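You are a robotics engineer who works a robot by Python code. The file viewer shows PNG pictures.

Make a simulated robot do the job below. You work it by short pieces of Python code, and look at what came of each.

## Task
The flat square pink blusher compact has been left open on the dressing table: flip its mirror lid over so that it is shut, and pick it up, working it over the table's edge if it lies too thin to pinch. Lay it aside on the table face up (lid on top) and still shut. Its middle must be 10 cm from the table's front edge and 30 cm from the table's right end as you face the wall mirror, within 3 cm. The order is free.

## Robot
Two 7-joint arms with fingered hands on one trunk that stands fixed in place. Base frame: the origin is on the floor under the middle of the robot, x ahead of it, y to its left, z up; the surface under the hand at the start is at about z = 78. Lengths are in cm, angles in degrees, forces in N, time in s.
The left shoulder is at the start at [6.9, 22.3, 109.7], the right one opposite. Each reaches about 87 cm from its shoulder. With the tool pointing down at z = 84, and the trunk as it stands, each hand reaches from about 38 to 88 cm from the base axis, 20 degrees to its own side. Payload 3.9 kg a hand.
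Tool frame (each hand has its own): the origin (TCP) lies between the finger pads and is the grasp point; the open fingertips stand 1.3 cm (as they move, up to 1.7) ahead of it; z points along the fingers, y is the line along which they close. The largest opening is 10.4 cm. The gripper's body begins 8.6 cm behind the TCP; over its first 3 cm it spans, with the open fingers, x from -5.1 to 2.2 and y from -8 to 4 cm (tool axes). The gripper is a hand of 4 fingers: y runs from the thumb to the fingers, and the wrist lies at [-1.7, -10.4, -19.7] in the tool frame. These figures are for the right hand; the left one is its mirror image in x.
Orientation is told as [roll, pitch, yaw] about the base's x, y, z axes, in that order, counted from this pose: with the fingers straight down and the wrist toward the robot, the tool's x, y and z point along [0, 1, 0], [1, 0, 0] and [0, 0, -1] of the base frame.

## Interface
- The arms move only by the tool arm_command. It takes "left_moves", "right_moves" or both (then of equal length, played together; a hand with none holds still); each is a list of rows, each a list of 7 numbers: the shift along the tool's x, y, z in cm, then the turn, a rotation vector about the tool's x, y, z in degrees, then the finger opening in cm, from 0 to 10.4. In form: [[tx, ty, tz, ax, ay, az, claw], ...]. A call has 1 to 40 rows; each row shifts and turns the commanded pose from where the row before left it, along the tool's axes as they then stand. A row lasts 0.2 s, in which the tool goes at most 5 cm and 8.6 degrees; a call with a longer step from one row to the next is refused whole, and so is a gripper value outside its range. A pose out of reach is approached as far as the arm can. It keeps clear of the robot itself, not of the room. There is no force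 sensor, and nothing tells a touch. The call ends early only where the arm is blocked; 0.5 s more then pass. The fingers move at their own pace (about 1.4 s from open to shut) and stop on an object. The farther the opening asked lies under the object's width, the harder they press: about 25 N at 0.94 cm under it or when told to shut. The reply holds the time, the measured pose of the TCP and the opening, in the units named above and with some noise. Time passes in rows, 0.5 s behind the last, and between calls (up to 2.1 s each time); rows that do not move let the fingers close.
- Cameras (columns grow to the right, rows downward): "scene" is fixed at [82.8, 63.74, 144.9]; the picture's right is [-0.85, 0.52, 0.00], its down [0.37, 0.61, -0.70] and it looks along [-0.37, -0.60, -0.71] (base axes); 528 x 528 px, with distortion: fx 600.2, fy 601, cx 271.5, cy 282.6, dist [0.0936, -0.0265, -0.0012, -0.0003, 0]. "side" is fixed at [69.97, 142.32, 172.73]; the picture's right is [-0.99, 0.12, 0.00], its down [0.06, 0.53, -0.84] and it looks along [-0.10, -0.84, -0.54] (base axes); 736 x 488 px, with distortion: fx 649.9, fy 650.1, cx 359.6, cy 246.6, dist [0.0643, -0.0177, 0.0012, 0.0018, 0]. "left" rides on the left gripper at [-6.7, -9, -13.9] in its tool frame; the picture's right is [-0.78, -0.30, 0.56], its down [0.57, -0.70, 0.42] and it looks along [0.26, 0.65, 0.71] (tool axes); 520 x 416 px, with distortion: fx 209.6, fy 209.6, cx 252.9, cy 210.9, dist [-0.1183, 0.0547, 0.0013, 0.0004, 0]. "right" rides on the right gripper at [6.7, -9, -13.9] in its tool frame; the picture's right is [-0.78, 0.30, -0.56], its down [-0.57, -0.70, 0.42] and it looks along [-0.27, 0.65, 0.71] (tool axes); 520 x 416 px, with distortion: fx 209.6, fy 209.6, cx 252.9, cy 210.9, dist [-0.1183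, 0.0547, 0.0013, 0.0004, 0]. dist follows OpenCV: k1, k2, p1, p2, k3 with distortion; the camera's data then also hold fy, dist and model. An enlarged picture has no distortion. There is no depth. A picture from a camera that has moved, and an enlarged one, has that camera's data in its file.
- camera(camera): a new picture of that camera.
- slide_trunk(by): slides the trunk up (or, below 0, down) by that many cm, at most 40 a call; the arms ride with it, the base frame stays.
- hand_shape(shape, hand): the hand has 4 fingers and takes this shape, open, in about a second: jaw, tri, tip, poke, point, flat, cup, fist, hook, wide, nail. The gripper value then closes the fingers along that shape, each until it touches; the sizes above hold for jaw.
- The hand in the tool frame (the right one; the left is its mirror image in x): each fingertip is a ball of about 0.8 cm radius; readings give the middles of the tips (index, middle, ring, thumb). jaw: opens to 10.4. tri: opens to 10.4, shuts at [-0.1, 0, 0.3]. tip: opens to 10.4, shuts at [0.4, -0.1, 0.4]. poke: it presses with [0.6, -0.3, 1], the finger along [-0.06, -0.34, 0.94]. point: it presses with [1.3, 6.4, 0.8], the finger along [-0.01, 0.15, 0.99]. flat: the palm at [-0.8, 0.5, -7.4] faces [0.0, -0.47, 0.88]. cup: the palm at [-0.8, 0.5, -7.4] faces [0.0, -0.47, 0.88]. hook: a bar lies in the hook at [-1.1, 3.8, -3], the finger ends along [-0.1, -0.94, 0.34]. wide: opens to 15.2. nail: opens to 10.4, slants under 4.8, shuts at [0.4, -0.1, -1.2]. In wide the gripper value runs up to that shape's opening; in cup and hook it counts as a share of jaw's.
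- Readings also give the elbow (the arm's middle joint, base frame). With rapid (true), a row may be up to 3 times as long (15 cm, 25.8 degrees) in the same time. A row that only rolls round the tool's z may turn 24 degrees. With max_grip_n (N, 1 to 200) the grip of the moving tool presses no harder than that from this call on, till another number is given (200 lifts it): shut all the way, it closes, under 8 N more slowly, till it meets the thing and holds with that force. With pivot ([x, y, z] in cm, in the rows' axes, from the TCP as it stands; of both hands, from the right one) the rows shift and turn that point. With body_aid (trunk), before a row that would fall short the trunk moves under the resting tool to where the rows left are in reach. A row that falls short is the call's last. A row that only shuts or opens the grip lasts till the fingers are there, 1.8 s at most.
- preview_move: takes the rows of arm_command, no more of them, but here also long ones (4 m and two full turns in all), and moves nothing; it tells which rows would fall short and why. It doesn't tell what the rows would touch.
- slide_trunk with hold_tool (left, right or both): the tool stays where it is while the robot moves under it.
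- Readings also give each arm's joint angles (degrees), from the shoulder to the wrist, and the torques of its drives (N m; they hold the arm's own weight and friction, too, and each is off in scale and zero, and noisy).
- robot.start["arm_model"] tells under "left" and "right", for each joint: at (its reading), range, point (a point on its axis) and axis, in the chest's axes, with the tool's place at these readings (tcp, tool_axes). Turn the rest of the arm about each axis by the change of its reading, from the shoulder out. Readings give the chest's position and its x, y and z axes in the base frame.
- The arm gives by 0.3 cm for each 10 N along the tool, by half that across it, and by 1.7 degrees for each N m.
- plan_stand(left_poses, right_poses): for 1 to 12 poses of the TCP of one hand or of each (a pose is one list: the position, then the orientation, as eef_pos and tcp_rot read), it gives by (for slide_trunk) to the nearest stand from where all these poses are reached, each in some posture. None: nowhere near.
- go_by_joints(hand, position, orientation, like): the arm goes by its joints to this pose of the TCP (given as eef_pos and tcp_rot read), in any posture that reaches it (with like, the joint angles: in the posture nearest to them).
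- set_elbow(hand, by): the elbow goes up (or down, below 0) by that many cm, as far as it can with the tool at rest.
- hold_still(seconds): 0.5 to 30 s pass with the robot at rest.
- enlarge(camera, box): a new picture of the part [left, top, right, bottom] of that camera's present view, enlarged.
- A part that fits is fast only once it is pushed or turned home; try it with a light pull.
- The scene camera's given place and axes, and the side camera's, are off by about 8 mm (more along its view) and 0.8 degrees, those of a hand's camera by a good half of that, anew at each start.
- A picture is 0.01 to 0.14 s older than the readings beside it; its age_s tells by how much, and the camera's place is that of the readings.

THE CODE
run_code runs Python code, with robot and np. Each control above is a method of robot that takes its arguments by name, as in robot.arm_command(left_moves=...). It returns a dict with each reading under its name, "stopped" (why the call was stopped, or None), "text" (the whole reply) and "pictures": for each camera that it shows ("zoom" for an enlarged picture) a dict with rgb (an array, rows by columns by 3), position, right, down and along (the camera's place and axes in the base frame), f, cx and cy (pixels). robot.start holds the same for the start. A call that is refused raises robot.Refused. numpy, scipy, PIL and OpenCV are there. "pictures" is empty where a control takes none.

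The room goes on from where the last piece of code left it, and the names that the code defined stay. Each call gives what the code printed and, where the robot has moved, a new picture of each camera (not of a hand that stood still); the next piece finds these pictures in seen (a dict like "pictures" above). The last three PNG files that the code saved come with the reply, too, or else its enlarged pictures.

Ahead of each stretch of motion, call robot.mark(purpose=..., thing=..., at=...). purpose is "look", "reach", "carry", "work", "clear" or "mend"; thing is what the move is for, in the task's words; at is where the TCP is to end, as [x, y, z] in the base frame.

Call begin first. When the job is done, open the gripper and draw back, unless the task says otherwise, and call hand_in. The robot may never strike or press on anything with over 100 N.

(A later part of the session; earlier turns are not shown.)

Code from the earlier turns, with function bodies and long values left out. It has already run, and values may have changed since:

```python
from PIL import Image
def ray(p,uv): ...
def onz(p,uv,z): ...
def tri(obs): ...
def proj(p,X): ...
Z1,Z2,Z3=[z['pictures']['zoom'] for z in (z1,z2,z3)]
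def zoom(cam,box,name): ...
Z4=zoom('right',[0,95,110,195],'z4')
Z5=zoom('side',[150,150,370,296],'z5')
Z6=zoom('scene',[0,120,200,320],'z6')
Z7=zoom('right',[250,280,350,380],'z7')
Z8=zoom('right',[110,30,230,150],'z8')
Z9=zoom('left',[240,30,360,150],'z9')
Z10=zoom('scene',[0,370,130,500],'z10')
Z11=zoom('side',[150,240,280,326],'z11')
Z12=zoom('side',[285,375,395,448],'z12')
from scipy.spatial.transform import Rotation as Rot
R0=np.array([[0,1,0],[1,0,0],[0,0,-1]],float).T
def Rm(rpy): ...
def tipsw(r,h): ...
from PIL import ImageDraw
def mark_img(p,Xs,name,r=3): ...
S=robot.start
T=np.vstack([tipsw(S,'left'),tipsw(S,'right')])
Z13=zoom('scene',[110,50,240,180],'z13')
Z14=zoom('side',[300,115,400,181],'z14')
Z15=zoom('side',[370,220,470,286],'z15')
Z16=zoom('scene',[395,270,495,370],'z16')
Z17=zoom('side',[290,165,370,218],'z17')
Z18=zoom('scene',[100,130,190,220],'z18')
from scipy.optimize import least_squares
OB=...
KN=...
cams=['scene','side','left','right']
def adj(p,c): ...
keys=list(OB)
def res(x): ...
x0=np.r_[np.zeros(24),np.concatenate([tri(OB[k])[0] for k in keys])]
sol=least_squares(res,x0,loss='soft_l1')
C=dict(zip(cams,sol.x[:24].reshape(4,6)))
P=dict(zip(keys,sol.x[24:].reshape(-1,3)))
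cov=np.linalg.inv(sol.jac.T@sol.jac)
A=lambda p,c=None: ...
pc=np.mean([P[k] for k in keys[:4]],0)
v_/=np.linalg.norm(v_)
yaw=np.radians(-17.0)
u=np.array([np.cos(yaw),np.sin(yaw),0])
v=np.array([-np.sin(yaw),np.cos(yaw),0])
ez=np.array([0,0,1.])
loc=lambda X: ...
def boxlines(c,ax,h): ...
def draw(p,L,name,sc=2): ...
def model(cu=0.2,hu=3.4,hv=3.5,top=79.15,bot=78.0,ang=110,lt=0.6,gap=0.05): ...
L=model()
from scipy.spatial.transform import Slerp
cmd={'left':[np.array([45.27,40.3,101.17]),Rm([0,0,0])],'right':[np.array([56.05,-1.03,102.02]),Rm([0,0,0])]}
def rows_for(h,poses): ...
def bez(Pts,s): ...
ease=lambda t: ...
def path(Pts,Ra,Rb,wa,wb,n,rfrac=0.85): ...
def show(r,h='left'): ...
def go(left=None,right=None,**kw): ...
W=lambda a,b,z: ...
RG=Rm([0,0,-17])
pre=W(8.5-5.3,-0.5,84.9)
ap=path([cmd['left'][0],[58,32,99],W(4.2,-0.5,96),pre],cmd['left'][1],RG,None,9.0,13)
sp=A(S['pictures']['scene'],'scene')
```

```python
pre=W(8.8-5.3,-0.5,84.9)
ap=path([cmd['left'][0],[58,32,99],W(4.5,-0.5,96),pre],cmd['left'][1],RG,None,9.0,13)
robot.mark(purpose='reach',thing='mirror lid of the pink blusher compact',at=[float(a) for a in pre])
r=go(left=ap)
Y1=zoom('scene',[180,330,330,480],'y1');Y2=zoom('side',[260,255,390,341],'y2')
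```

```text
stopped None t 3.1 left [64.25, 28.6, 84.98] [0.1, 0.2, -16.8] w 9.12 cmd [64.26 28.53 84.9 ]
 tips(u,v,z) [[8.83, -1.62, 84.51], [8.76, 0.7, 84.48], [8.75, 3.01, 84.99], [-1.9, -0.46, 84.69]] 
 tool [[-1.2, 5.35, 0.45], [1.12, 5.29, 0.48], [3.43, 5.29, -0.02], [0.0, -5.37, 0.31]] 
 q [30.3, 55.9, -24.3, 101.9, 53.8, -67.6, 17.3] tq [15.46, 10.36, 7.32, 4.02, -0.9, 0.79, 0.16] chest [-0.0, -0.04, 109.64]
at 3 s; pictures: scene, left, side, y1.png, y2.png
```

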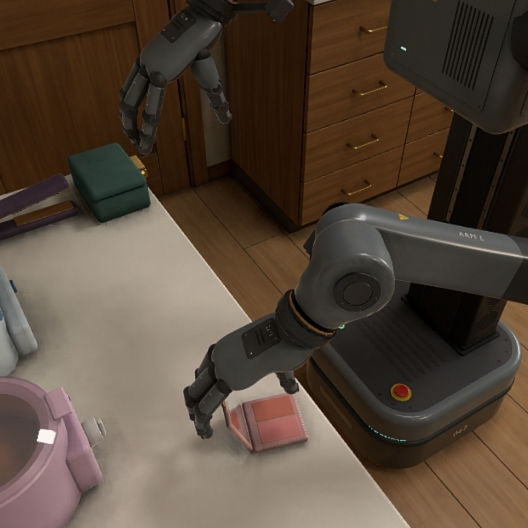

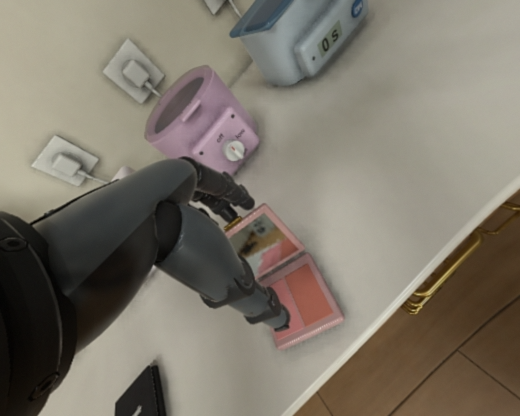

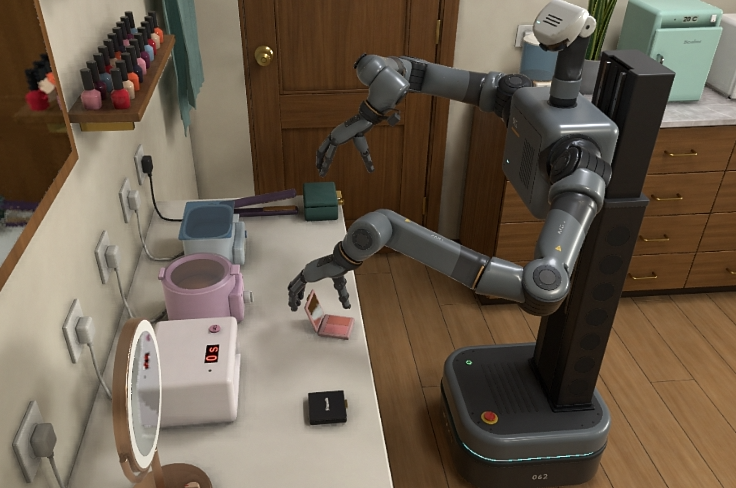

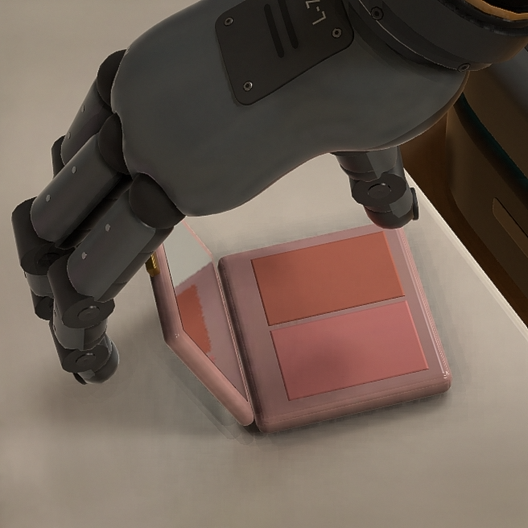

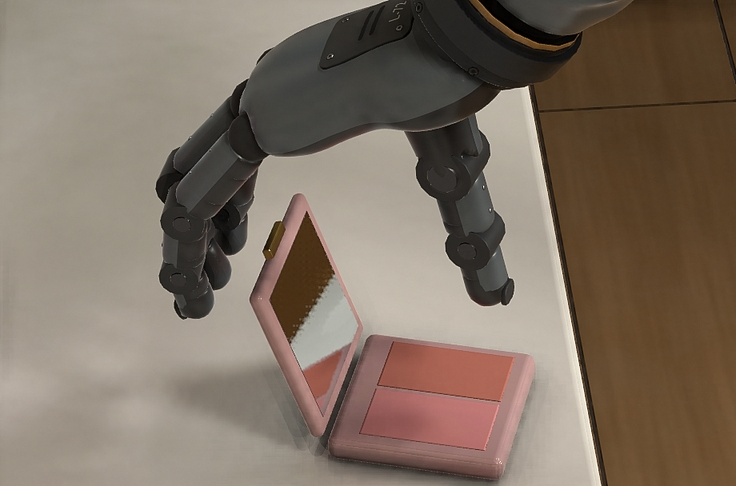

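```python
Y3=zoom('left',[215,190,375,360],'y3')
def adjh(p,r,h='left'):
    # carry the start correction along with the hand
    Rr=Rm(r[h+'_tcp_rot'])@Rm(S[h+'_tcp_rot']).T
    return adj(p,np.r_[Rr@C[h][:3],Rr@C[h][3:]])
L=model(hu=3.4,hv=3.45)
pans=[(P[a],P[b]) for a,b in(('h-y','f-y'),('f-y','f+y'),('f+y','h+y'),('h+y','h-y'))]
draw(adjh(Y3,r),L+pans,'a1')
def circ(p,X,rad=0.8):
    return [(X+rad*(np.cos(a)*p['right']+np.sin(a)*p['down']),X+rad*(np.cos(a+.4)*p['right']+np.sin(a+.4)*p['down'])) for a in np.arange(0,6.3,.4)]
def balls(p,r): return sum([circ(p,X) for X in tipsw(r,'left')],[])
draw(A(Y1,'scene'),balls(Y1,r),'a2');draw(A(Y2,'side'),balls(Y2,r),'a3')
```

```text
at 3 s; pictures: a1.png, a2.png, a3.png
```

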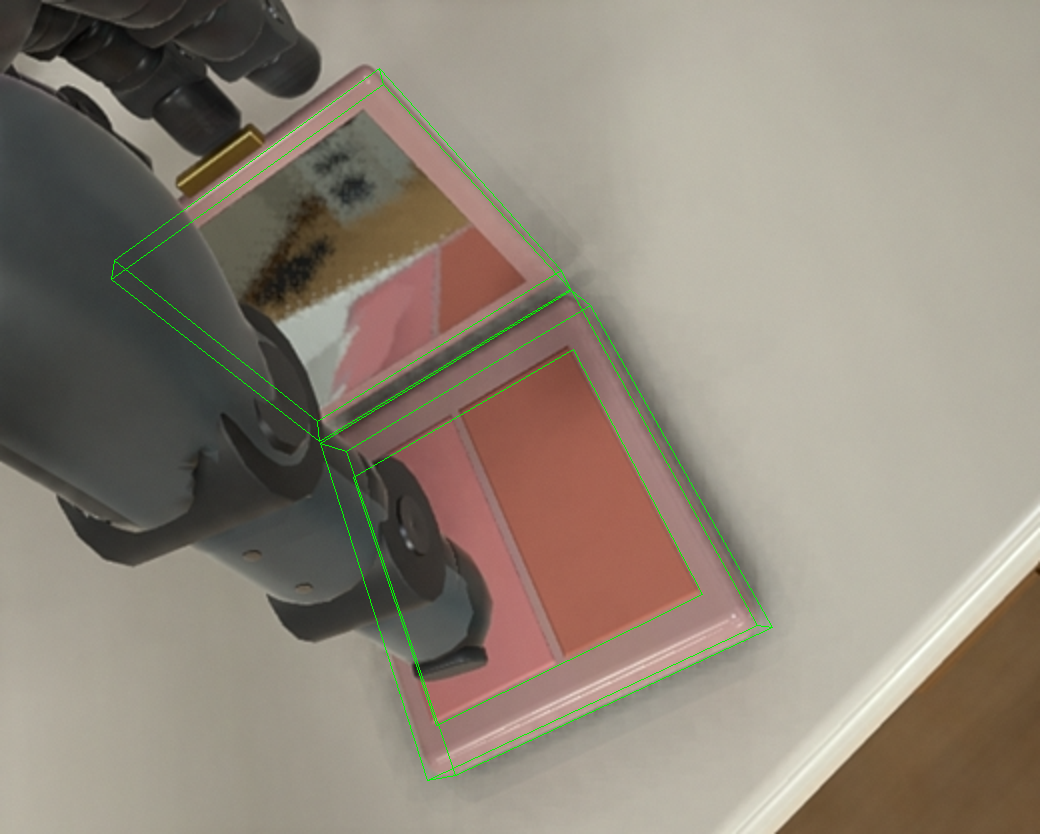

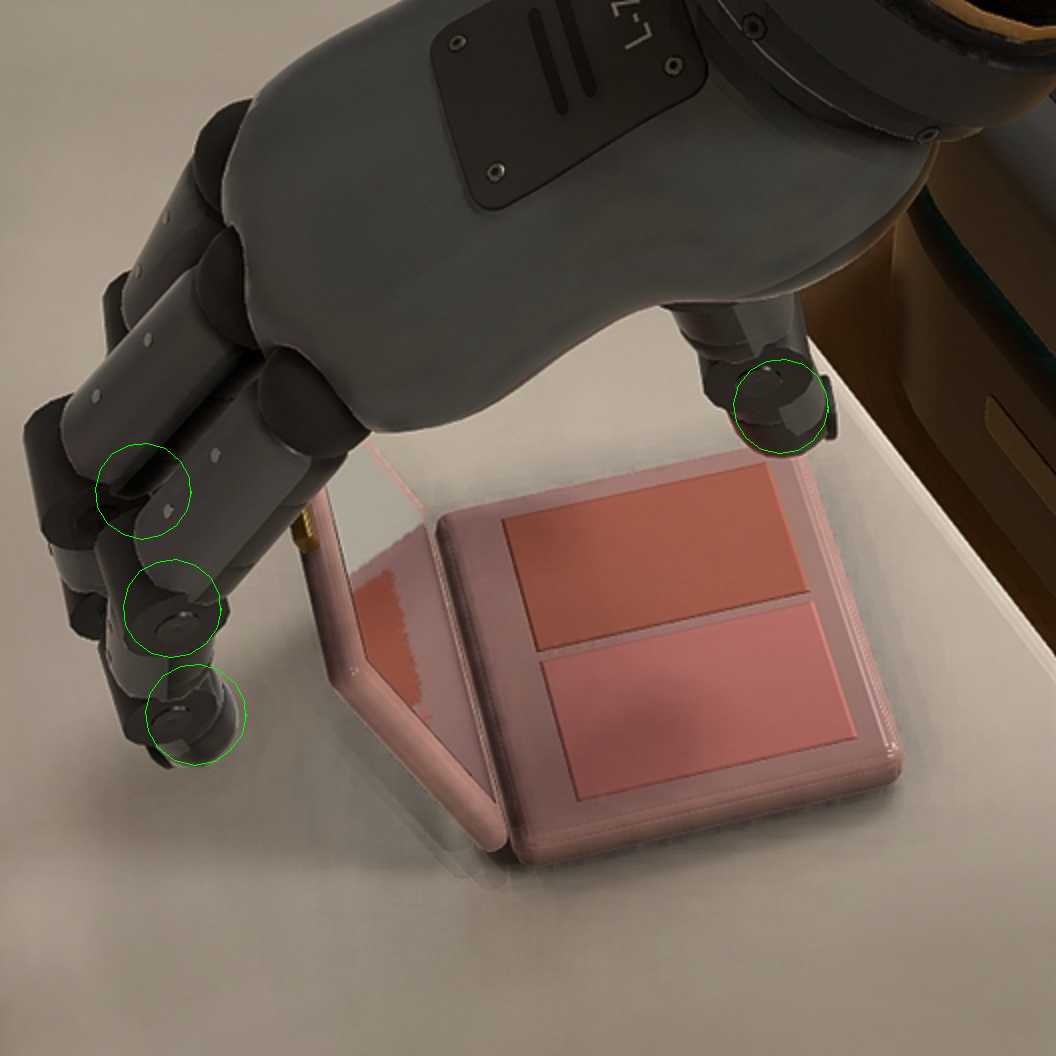

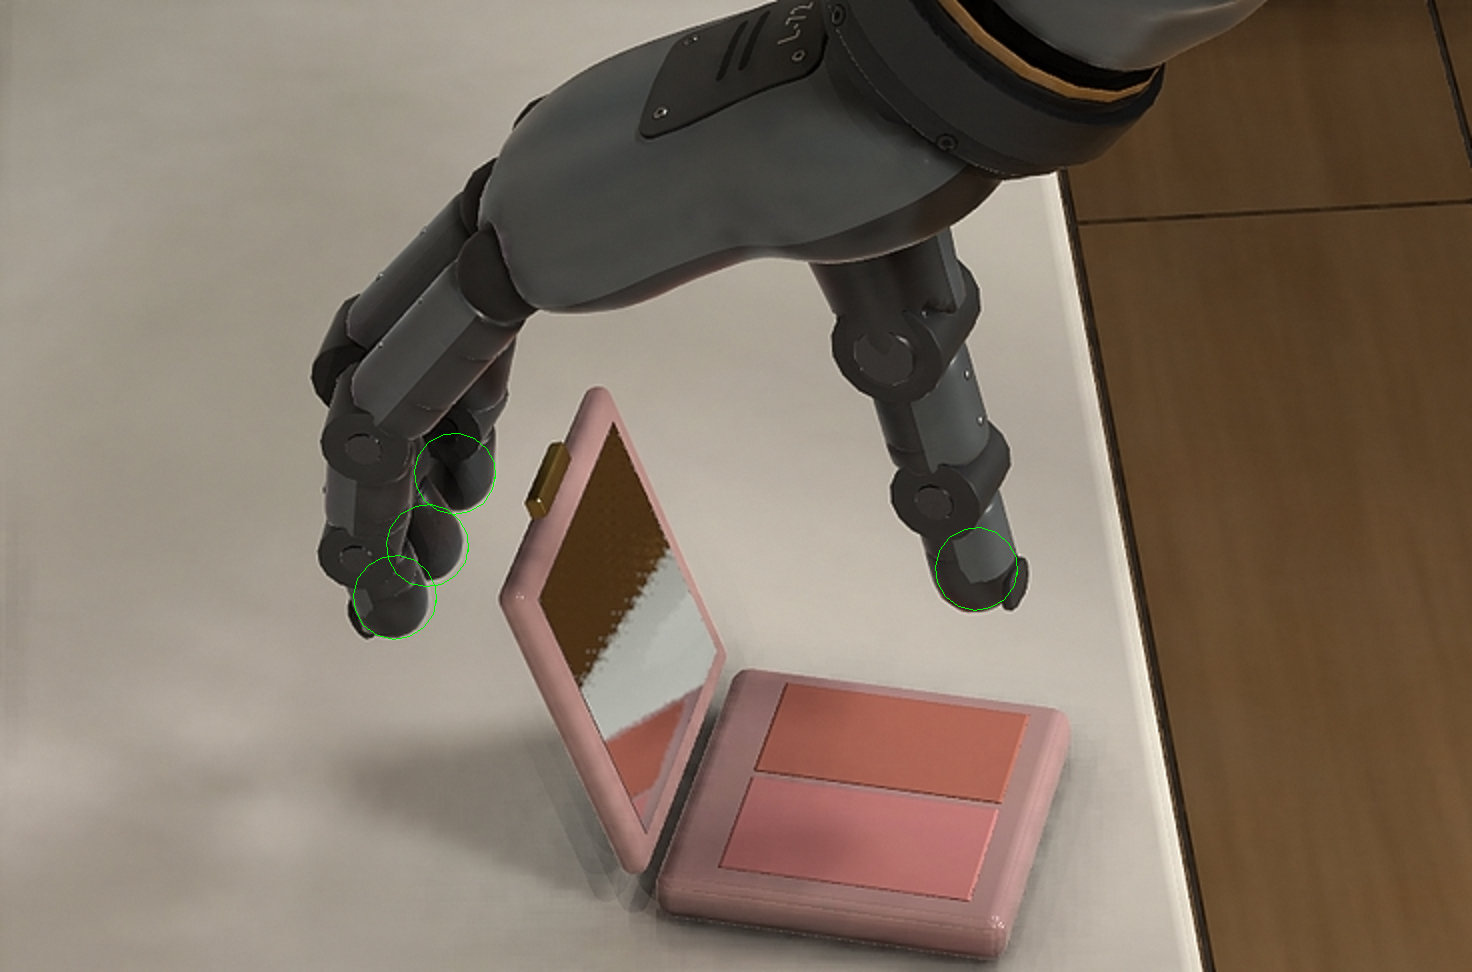

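```python
def arc(a,n=1.5):
    rr=4.6+1.4*min(a,110)/110;a=np.radians(a)
    bu=3.6-rr*np.cos(a)+n*np.sin(a);bz=79.2+rr*np.sin(a)+n*np.cos(a)
    return W(bu-5.32,-0.5,bz+0.45)
ps=[(W(8.2-5.32,-0.5,84.85),RG,9.0),(W(7.5-5.32,-0.5,84.85),RG,9.0)]+[(arc(a),RG,9.0) for a in(107,100,93,86,80)]
robot.mark(purpose='work',thing='mirror lid of the pink blusher compact',at=[float(a) for a in arc(0)])
r=go(left=ps)
Y1=zoom('scene',[180,330,330,480],'y1');Y2=zoom('side',[270,265,390,345],'y2')
draw(A(Y1,'scene'),model(ang=80,hv=3.45),'y1',1);draw(A(Y2,'side'),model(ang=80,hv=3.45),'y2',1)
```

```text
stopped None t 5.0 left [59.62, 29.87, 85.27] [0.1, 0.1, -16.8] w 9.12 cmd [59.74 29.91 85.44]
 tips(u,v,z) [[4.03, -1.76, 84.81], [3.96, 0.56, 84.78], [3.95, 2.87, 85.29], [-6.69, -0.6, 84.97]] 
 tool [[-1.2, 5.35, 0.45], [1.12, 5.29, 0.48], [3.43, 5.29, -0.02], [0.0, -5.37, 0.31]] 
 q [20.8, 61.4, -18.2, 112.1, 55.4, -67.7, 19.3] tq [13.58, 10.11, 7.14, 3.34, -0.88, 0.71, 0.17] chest [0.01, -0.04, 109.64]
at 5 s; pictures: scene, left, side, y1.png, y2.png
```

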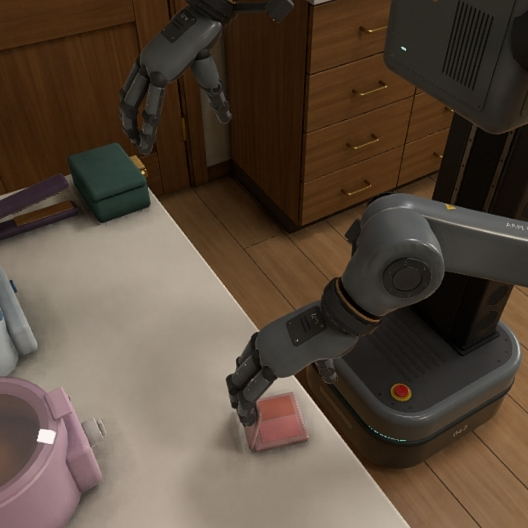

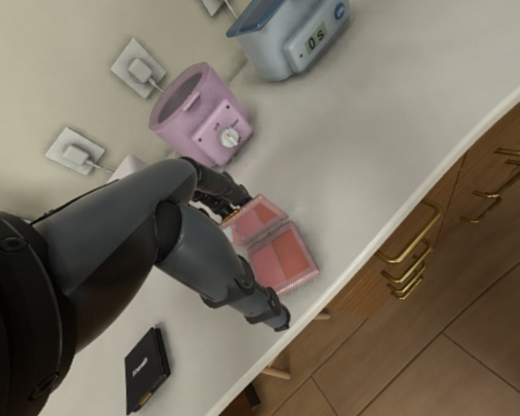

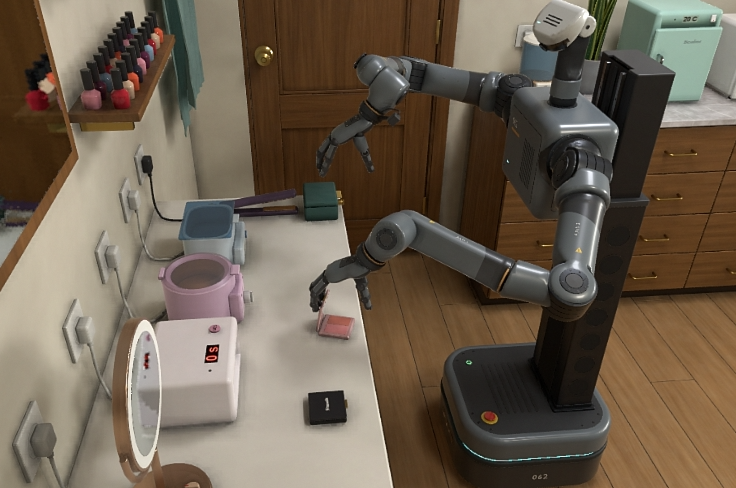

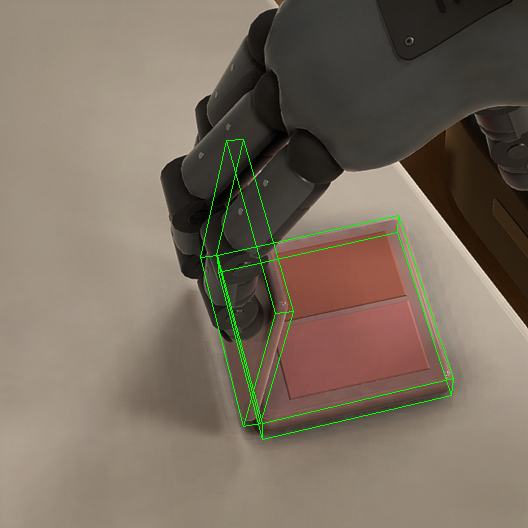

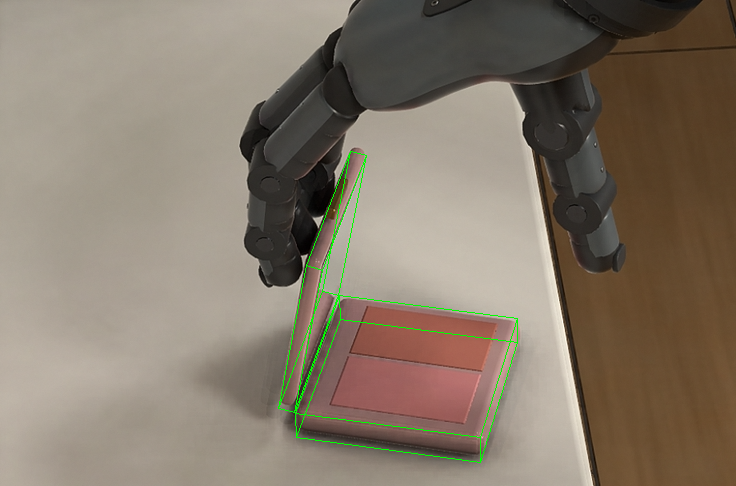

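```python
ps=[(arc(a),RG,9.0) for a in(73,64,54,44,34,24,15,8,3)]+[(arc(0,1.42),RG,9.0)]
r=go(left=ps)
Y1=zoom('scene',[220,365,330,475],'y1');Y2=zoom('side',[295,290,385,350],'y2');Y3=zoom('right',[0,120,90,200],'y3')
```

```text
stopped None t 7.5 left [54.94, 31.42, 81.27] [0.1, 0.2, -16.8] w 9.12 cmd [54.86 31.41 81.07]
 tips(u,v,z) [[-0.9, -1.65, 80.8], [-0.97, 0.67, 80.77], [-0.97, 2.98, 81.28], [-11.62, -0.48, 80.98]] 
 tool [[-1.2, 5.35, 0.45], [1.12, 5.29, 0.48], [3.43, 5.29, -0.02], [0.0, -5.37, 0.31]] 
 q [6.6, 63.6, -13.7, 119.1, 52.4, -61.9, 19.5] tq [10.94, 9.68, 6.91, 3.89, -0.87, 0.83, 0.1] chest [-0.0, -0.04, 109.64]
at 7 s; pictures: scene, left, side, y1.png, y2.png, y3.png
```

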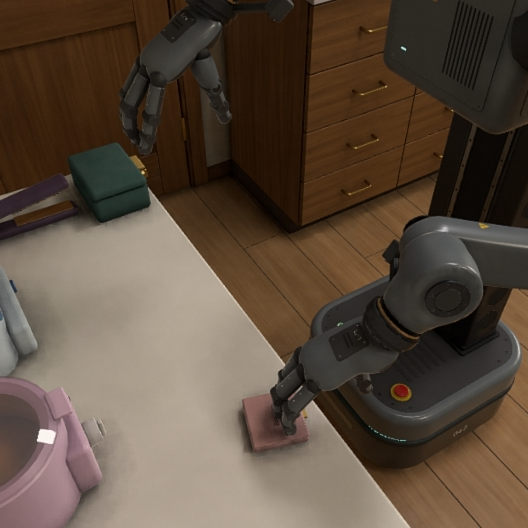

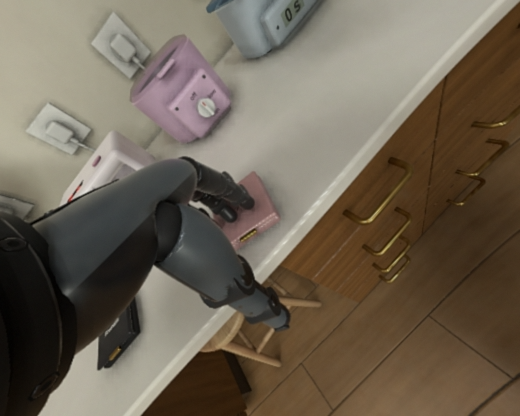

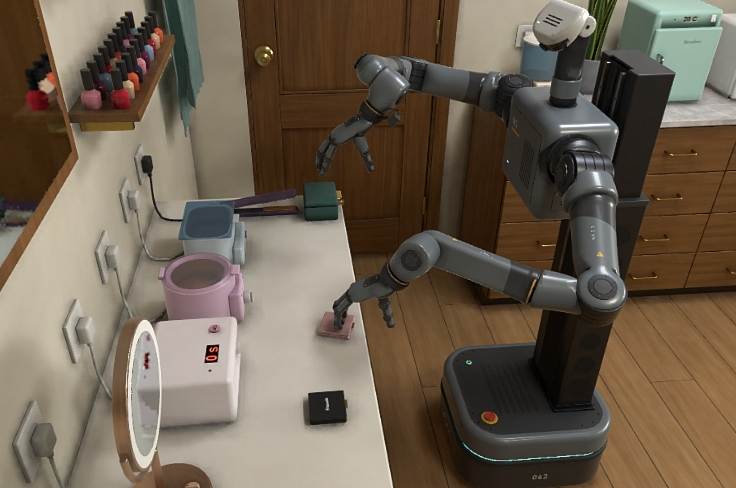

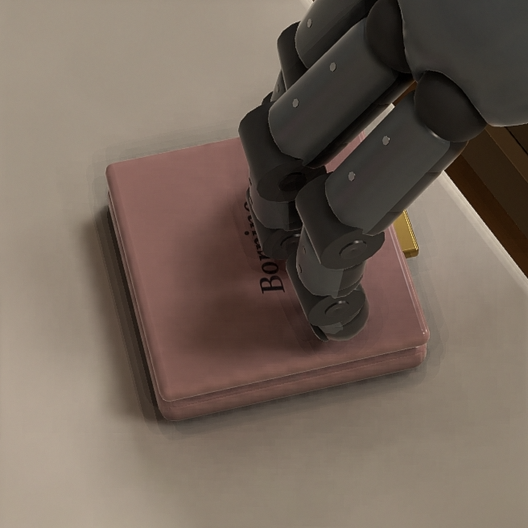

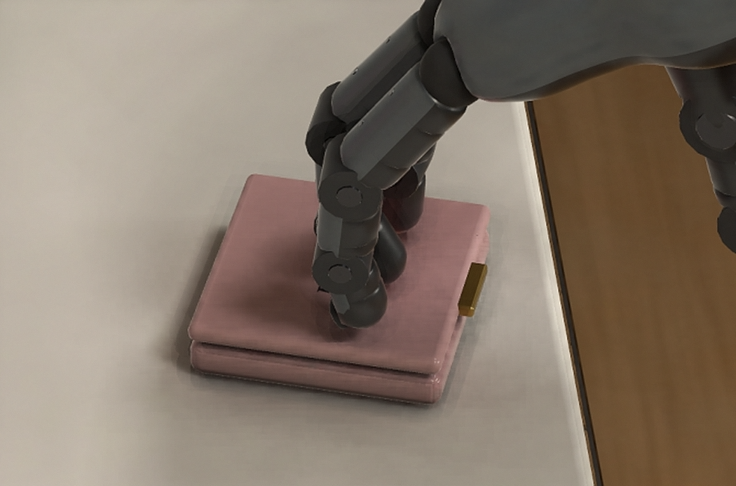

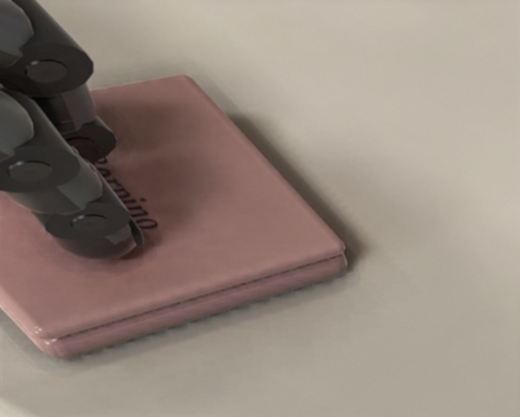

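```python
Y1=zoom('scene',[232,380,320,468],'y1');Y2=zoom('side',[310,302,364,345],'y2');Y3=zoom('right',[0,130,66,196],'y3');Y4=zoom('left',[215,165,295,255],'y4')
L=model(ang=0,hv=3.45,lt=0.6,gap=0.1)
draw(A(Y2,'side'),L+balls(Y2,r),'a1');draw(A(Y1,'scene'),L,'a2');draw(adjh(Y4,r),L,'a3')
```

```text
at 7 s; pictures: a1.png, a2.png, a3.png
```

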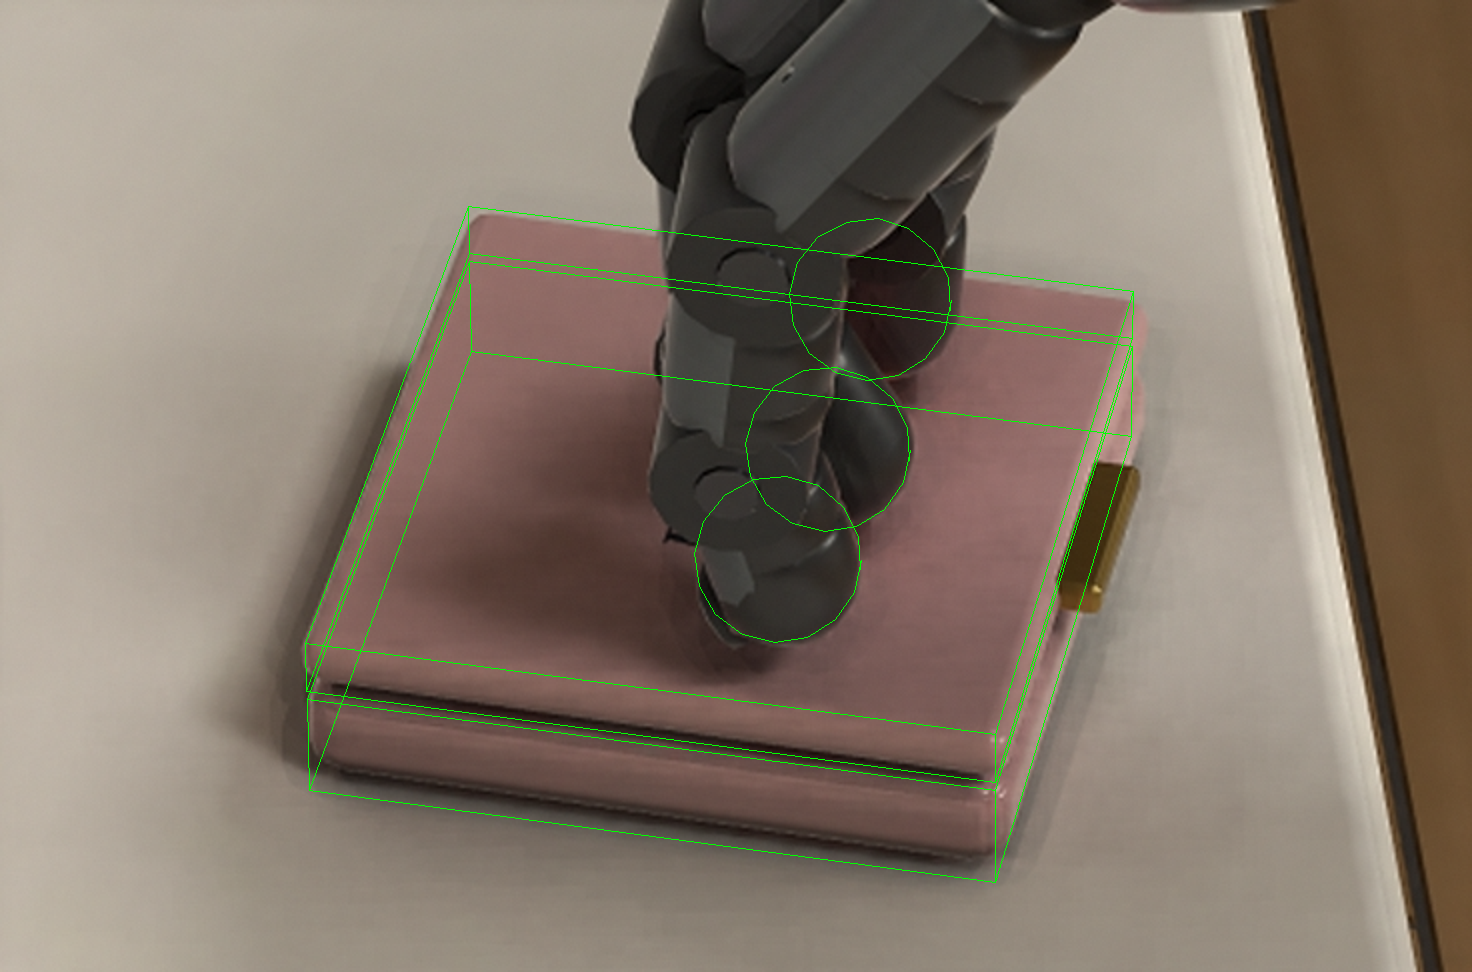

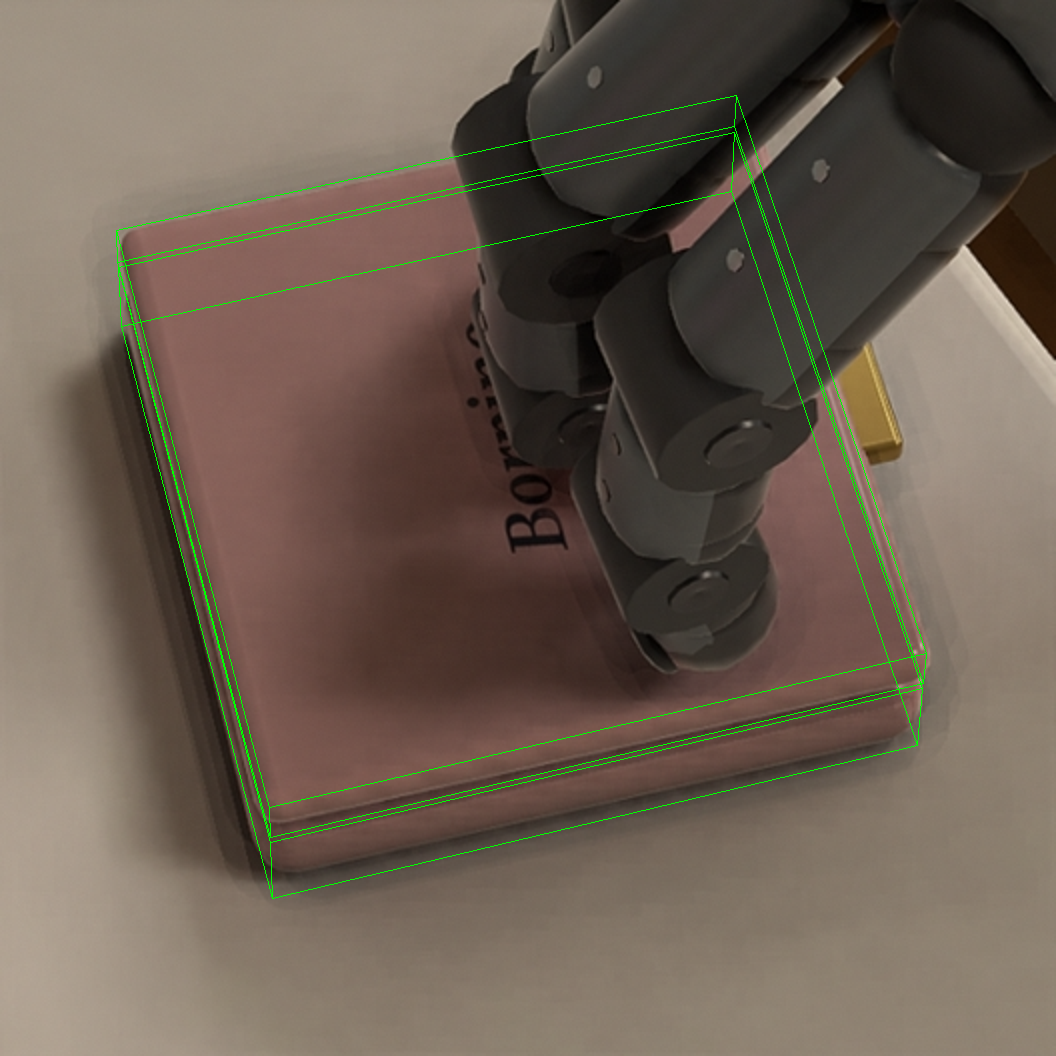

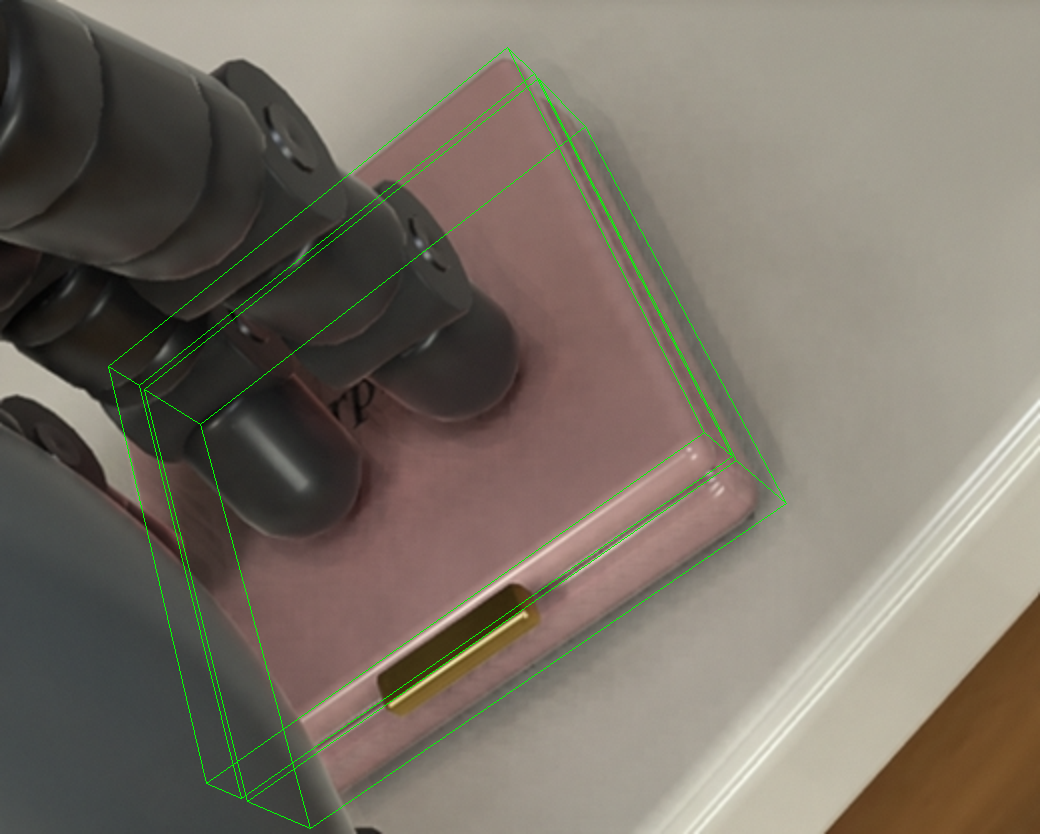

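```python
RG2=Rm([0,0,-13])
gp=W(0.15,-1.78,79.55)
p0=cmd['left'][0]
ps=path([p0,p0+u*0.5+ez*3.0,gp+u*0.6+ez*5.0,gp],RG,RG2,None,9.0,10)
tl=np.array(r['left_fingertips'])
for q,Q,w in ps: print([loc(q+Q@t).round(2).tolist() for t in tl[[0,1,3]]])
robot.mark(purpose='reach',thing='pink blusher compact',at=[float(a) for a in gp])
r=go(left=ps)
Y1=zoom('scene',[220,365,330,475],'y1');Y2=zoom('side',[295,290,385,350],'y2');Y3=zoom('left',[210,170,350,350],'y3')
```

```text
[[-0.9, -1.69, 80.9], [-0.97, 0.63, 80.87], [-11.63, -0.52, 81.04]]
[[-0.55, -1.7, 81.58], [-0.63, 0.62, 81.55], [-11.28, -0.6, 81.72]]
[[0.3, -1.78, 82.32], [0.2, 0.54, 82.29], [-10.44, -0.8, 82.46]]
[[1.58, -1.95, 82.79], [1.45, 0.37, 82.76], [-9.17, -1.09, 82.93]]
[[3.06, -2.17, 82.82], [2.89, 0.15, 82.79], [-7.71, -1.44, 82.96]]
[[4.42, -2.39, 82.27], [4.23, -0.07, 82.24], [-6.35, -1.78, 82.41]]
[[5.29, -2.53, 81.24], [5.08, -0.22, 81.21], [-5.48, -2.02, 81.38]]
[[5.59, -2.59, 80.15], [5.37, -0.28, 80.12], [-5.19, -2.13, 80.29]]
[[5.6, -2.6, 79.38], [5.38, -0.29, 79.35], [-5.18, -2.15, 79.52]]
[[5.57, -2.6, 79.1], [5.35, -0.29, 79.07], [-5.21, -2.15, 79.24]]
stopped None t 9.7 left [60.69, 28.29, 79.54] [0.0, 0.2, -13.0] w 9.12 cmd [60.68 28.29 79.55]
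 tips(u,v,z) [[5.58, -2.6, 79.07], [5.36, -0.29, 79.04], [5.2, 2.01, 79.54], [-5.2, -2.15, 79.25]] 
 tool [[-1.2, 5.35, 0.45], [1.12, 5.29, 0.48], [3.43, 5.29, -0.02], [0.0, -5.37, 0.31]] 
 q [20.3, 55.3, -24.6, 107.9, 45.0, -63.8, 24.3] tq [12.97, 9.68, 6.8, 4.59, -1.13, 0.95, 0.12] chest [0.01, -0.04, 109.64]
at 10 s; pictures: scene, left, side, y1.png, y2.png, y3.png
```

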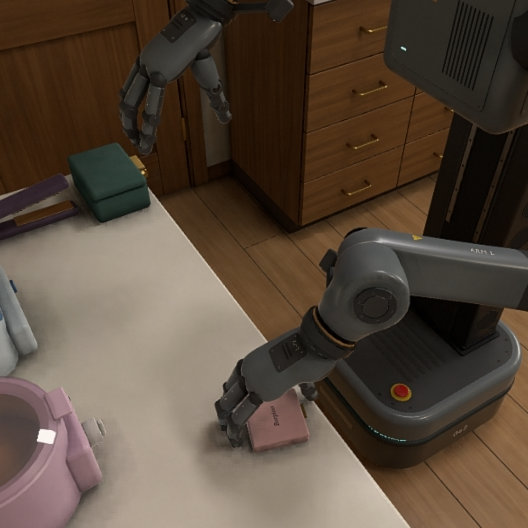

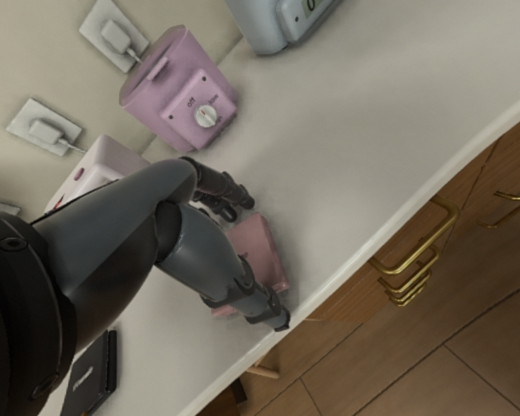

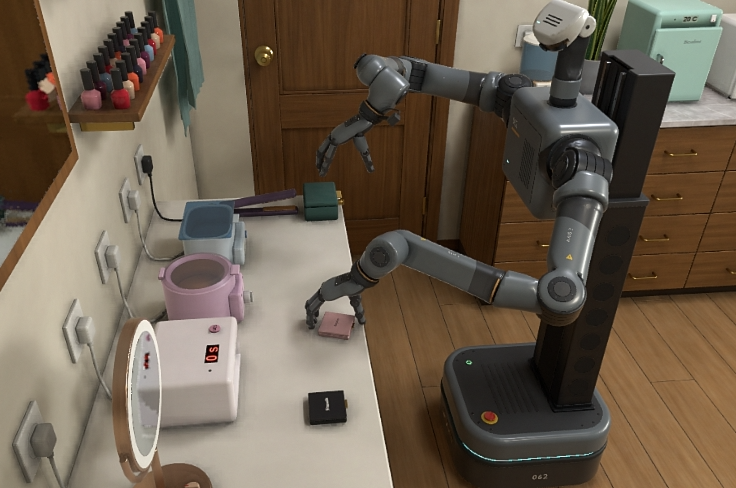

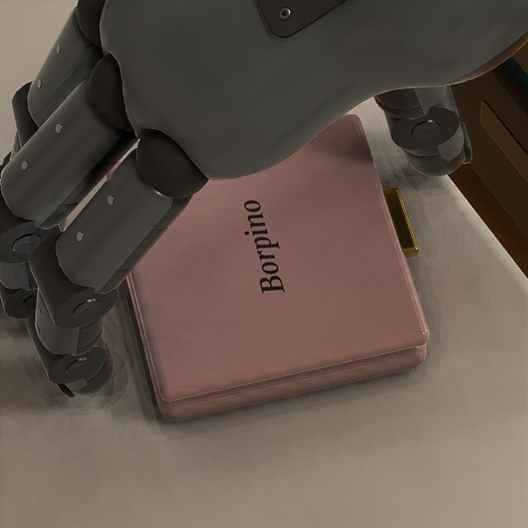

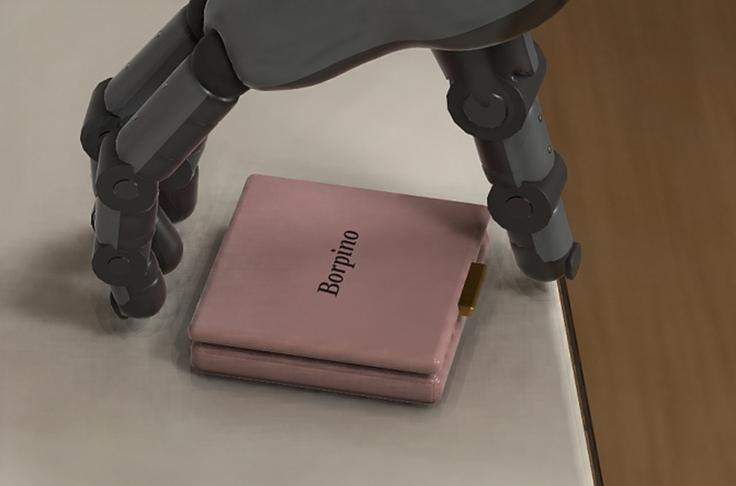

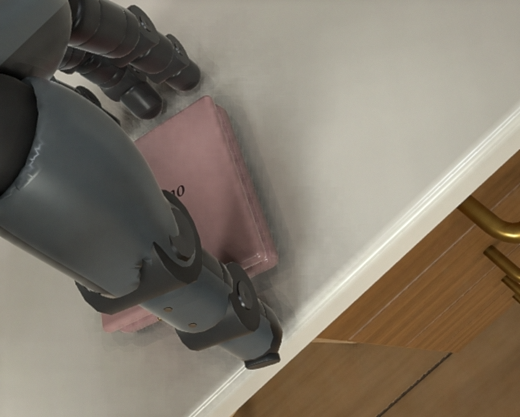

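```python
r=go(left=[(gp,RG2,5.0)],max_grip_n=10)
Y1=zoom('scene',[220,365,330,475],'y1');Y2=zoom('side',[295,290,385,350],'y2');Y3=zoom('right',[0,120,90,200],'y3')
```

```text
stopped None t 11.2 left [60.71, 28.29, 79.51] [0.0, 0.2, -13.0] w 6.55 cmd [60.68 28.29 79.55]
 tips(u,v,z) [[3.97, -2.49, 79.09], [4.11, -0.38, 79.1], [3.97, 1.84, 79.48], [-4.16, -2.08, 79.2]] 
 tool [[-0.98, 3.73, 0.41], [1.11, 4.02, 0.4], [3.34, 4.03, 0.02], [-0.01, -4.35, 0.33]] 
 q [20.3, 55.3, -24.6, 107.9, 45.0, -63.7, 24.3] tq [13.77, 9.69, 7.27, 4.68, -1.02, 0.89, 0.14] chest [0.02, -0.04, 109.64]
at 11 s; pictures: scene, left, side, y1.png, y2.png, y3.png
```

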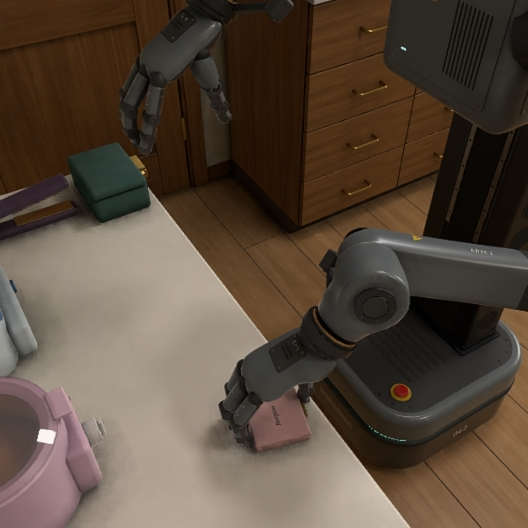

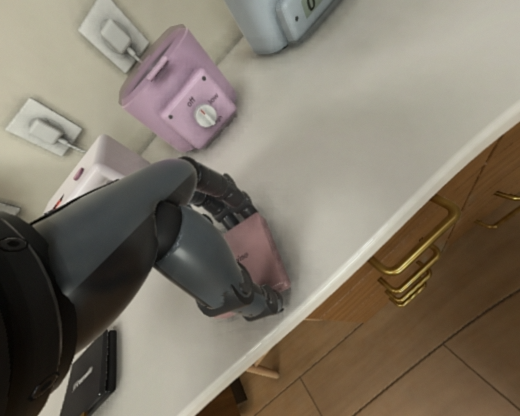

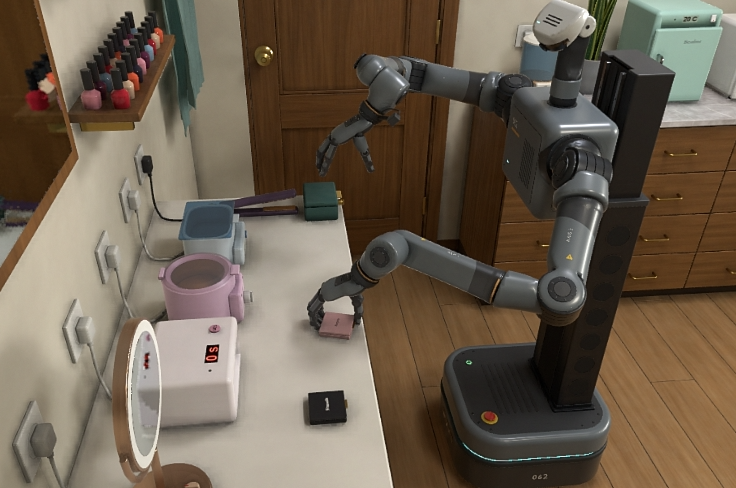

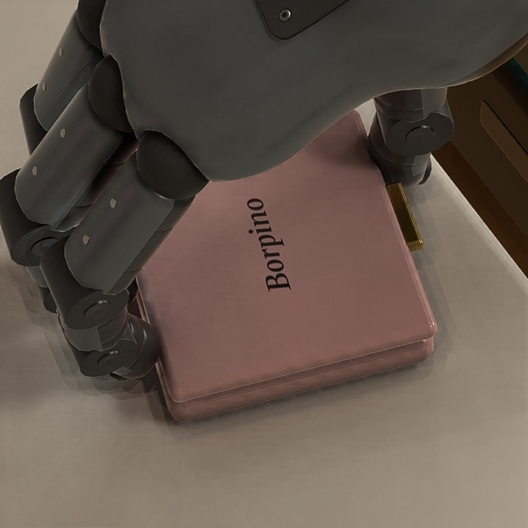

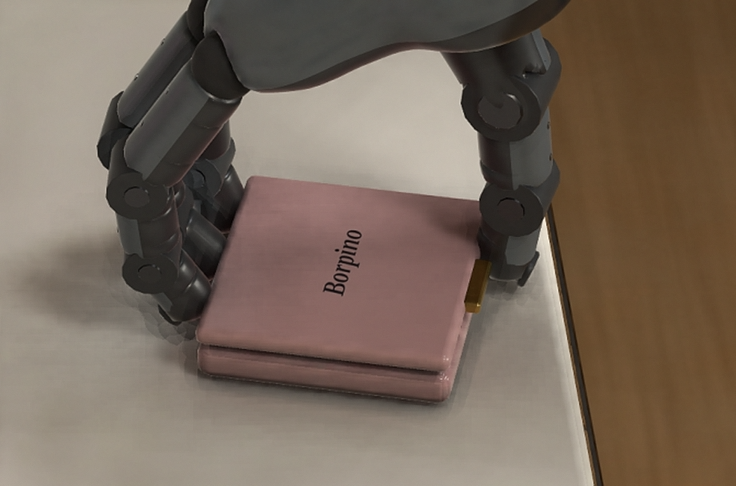

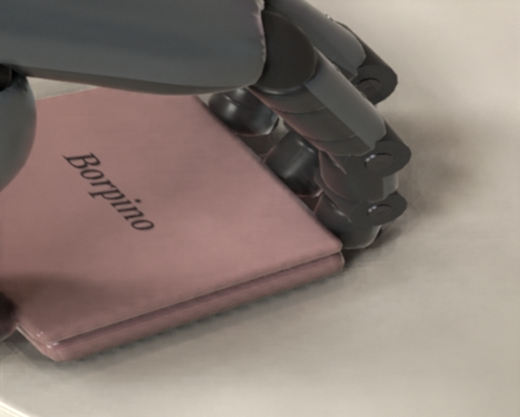

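```python
cc=W(0.0,0.0,78.9)            # compact's middle now
off=RG2.T@(cc-gp)
RP=Rm([0,0,-20])
pl=np.array([65.2,-4.0,78.9])-RP@off
print('place TCP',pl)
robot.mark(purpose='carry',thing='pink blusher compact',at=[float(a) for a in pl])
ps=[(gp+ez*h+np.array([0.1,-0.1,0])*max(0,h-1),RG2,5.0) for h in(0.4,1.2,2.2,3.2,4.0)]
r=go(left=ps)
Y1=zoom('scene',[215,350,335,470],'y1');Y2=zoom('side',[295,275,385,335],'y2');Y3=zoom('right',[0,95,100,195],'y3')
```

```text
place TCP [64.61 -5.69 79.55]
stopped None t 12.6 left [61.06, 27.85, 83.52] [0.0, 0.2, -13.0] w 6.55 cmd [60.98 27.99 83.55]
 tips(u,v,z) [[4.43, -2.81, 83.1], [4.41, -0.65, 83.06], [4.43, 1.52, 83.49], [-3.7, -2.4, 83.21]] 
 tool [[-0.98, 3.73, 0.41], [1.17, 3.86, 0.45], [3.34, 4.03, 0.02], [-0.01, -4.35, 0.33]] 
 q [23.2, 56.8, -22.6, 110.0, 48.1, -68.4, 25.0] tq [14.24, 10.17, 7.38, 4.13, -1.01, 0.91, 0.18] chest [0.02, -0.04, 109.64]
at 13 s; pictures: scene, left, side, y1.png, y2.png, y3.png
```

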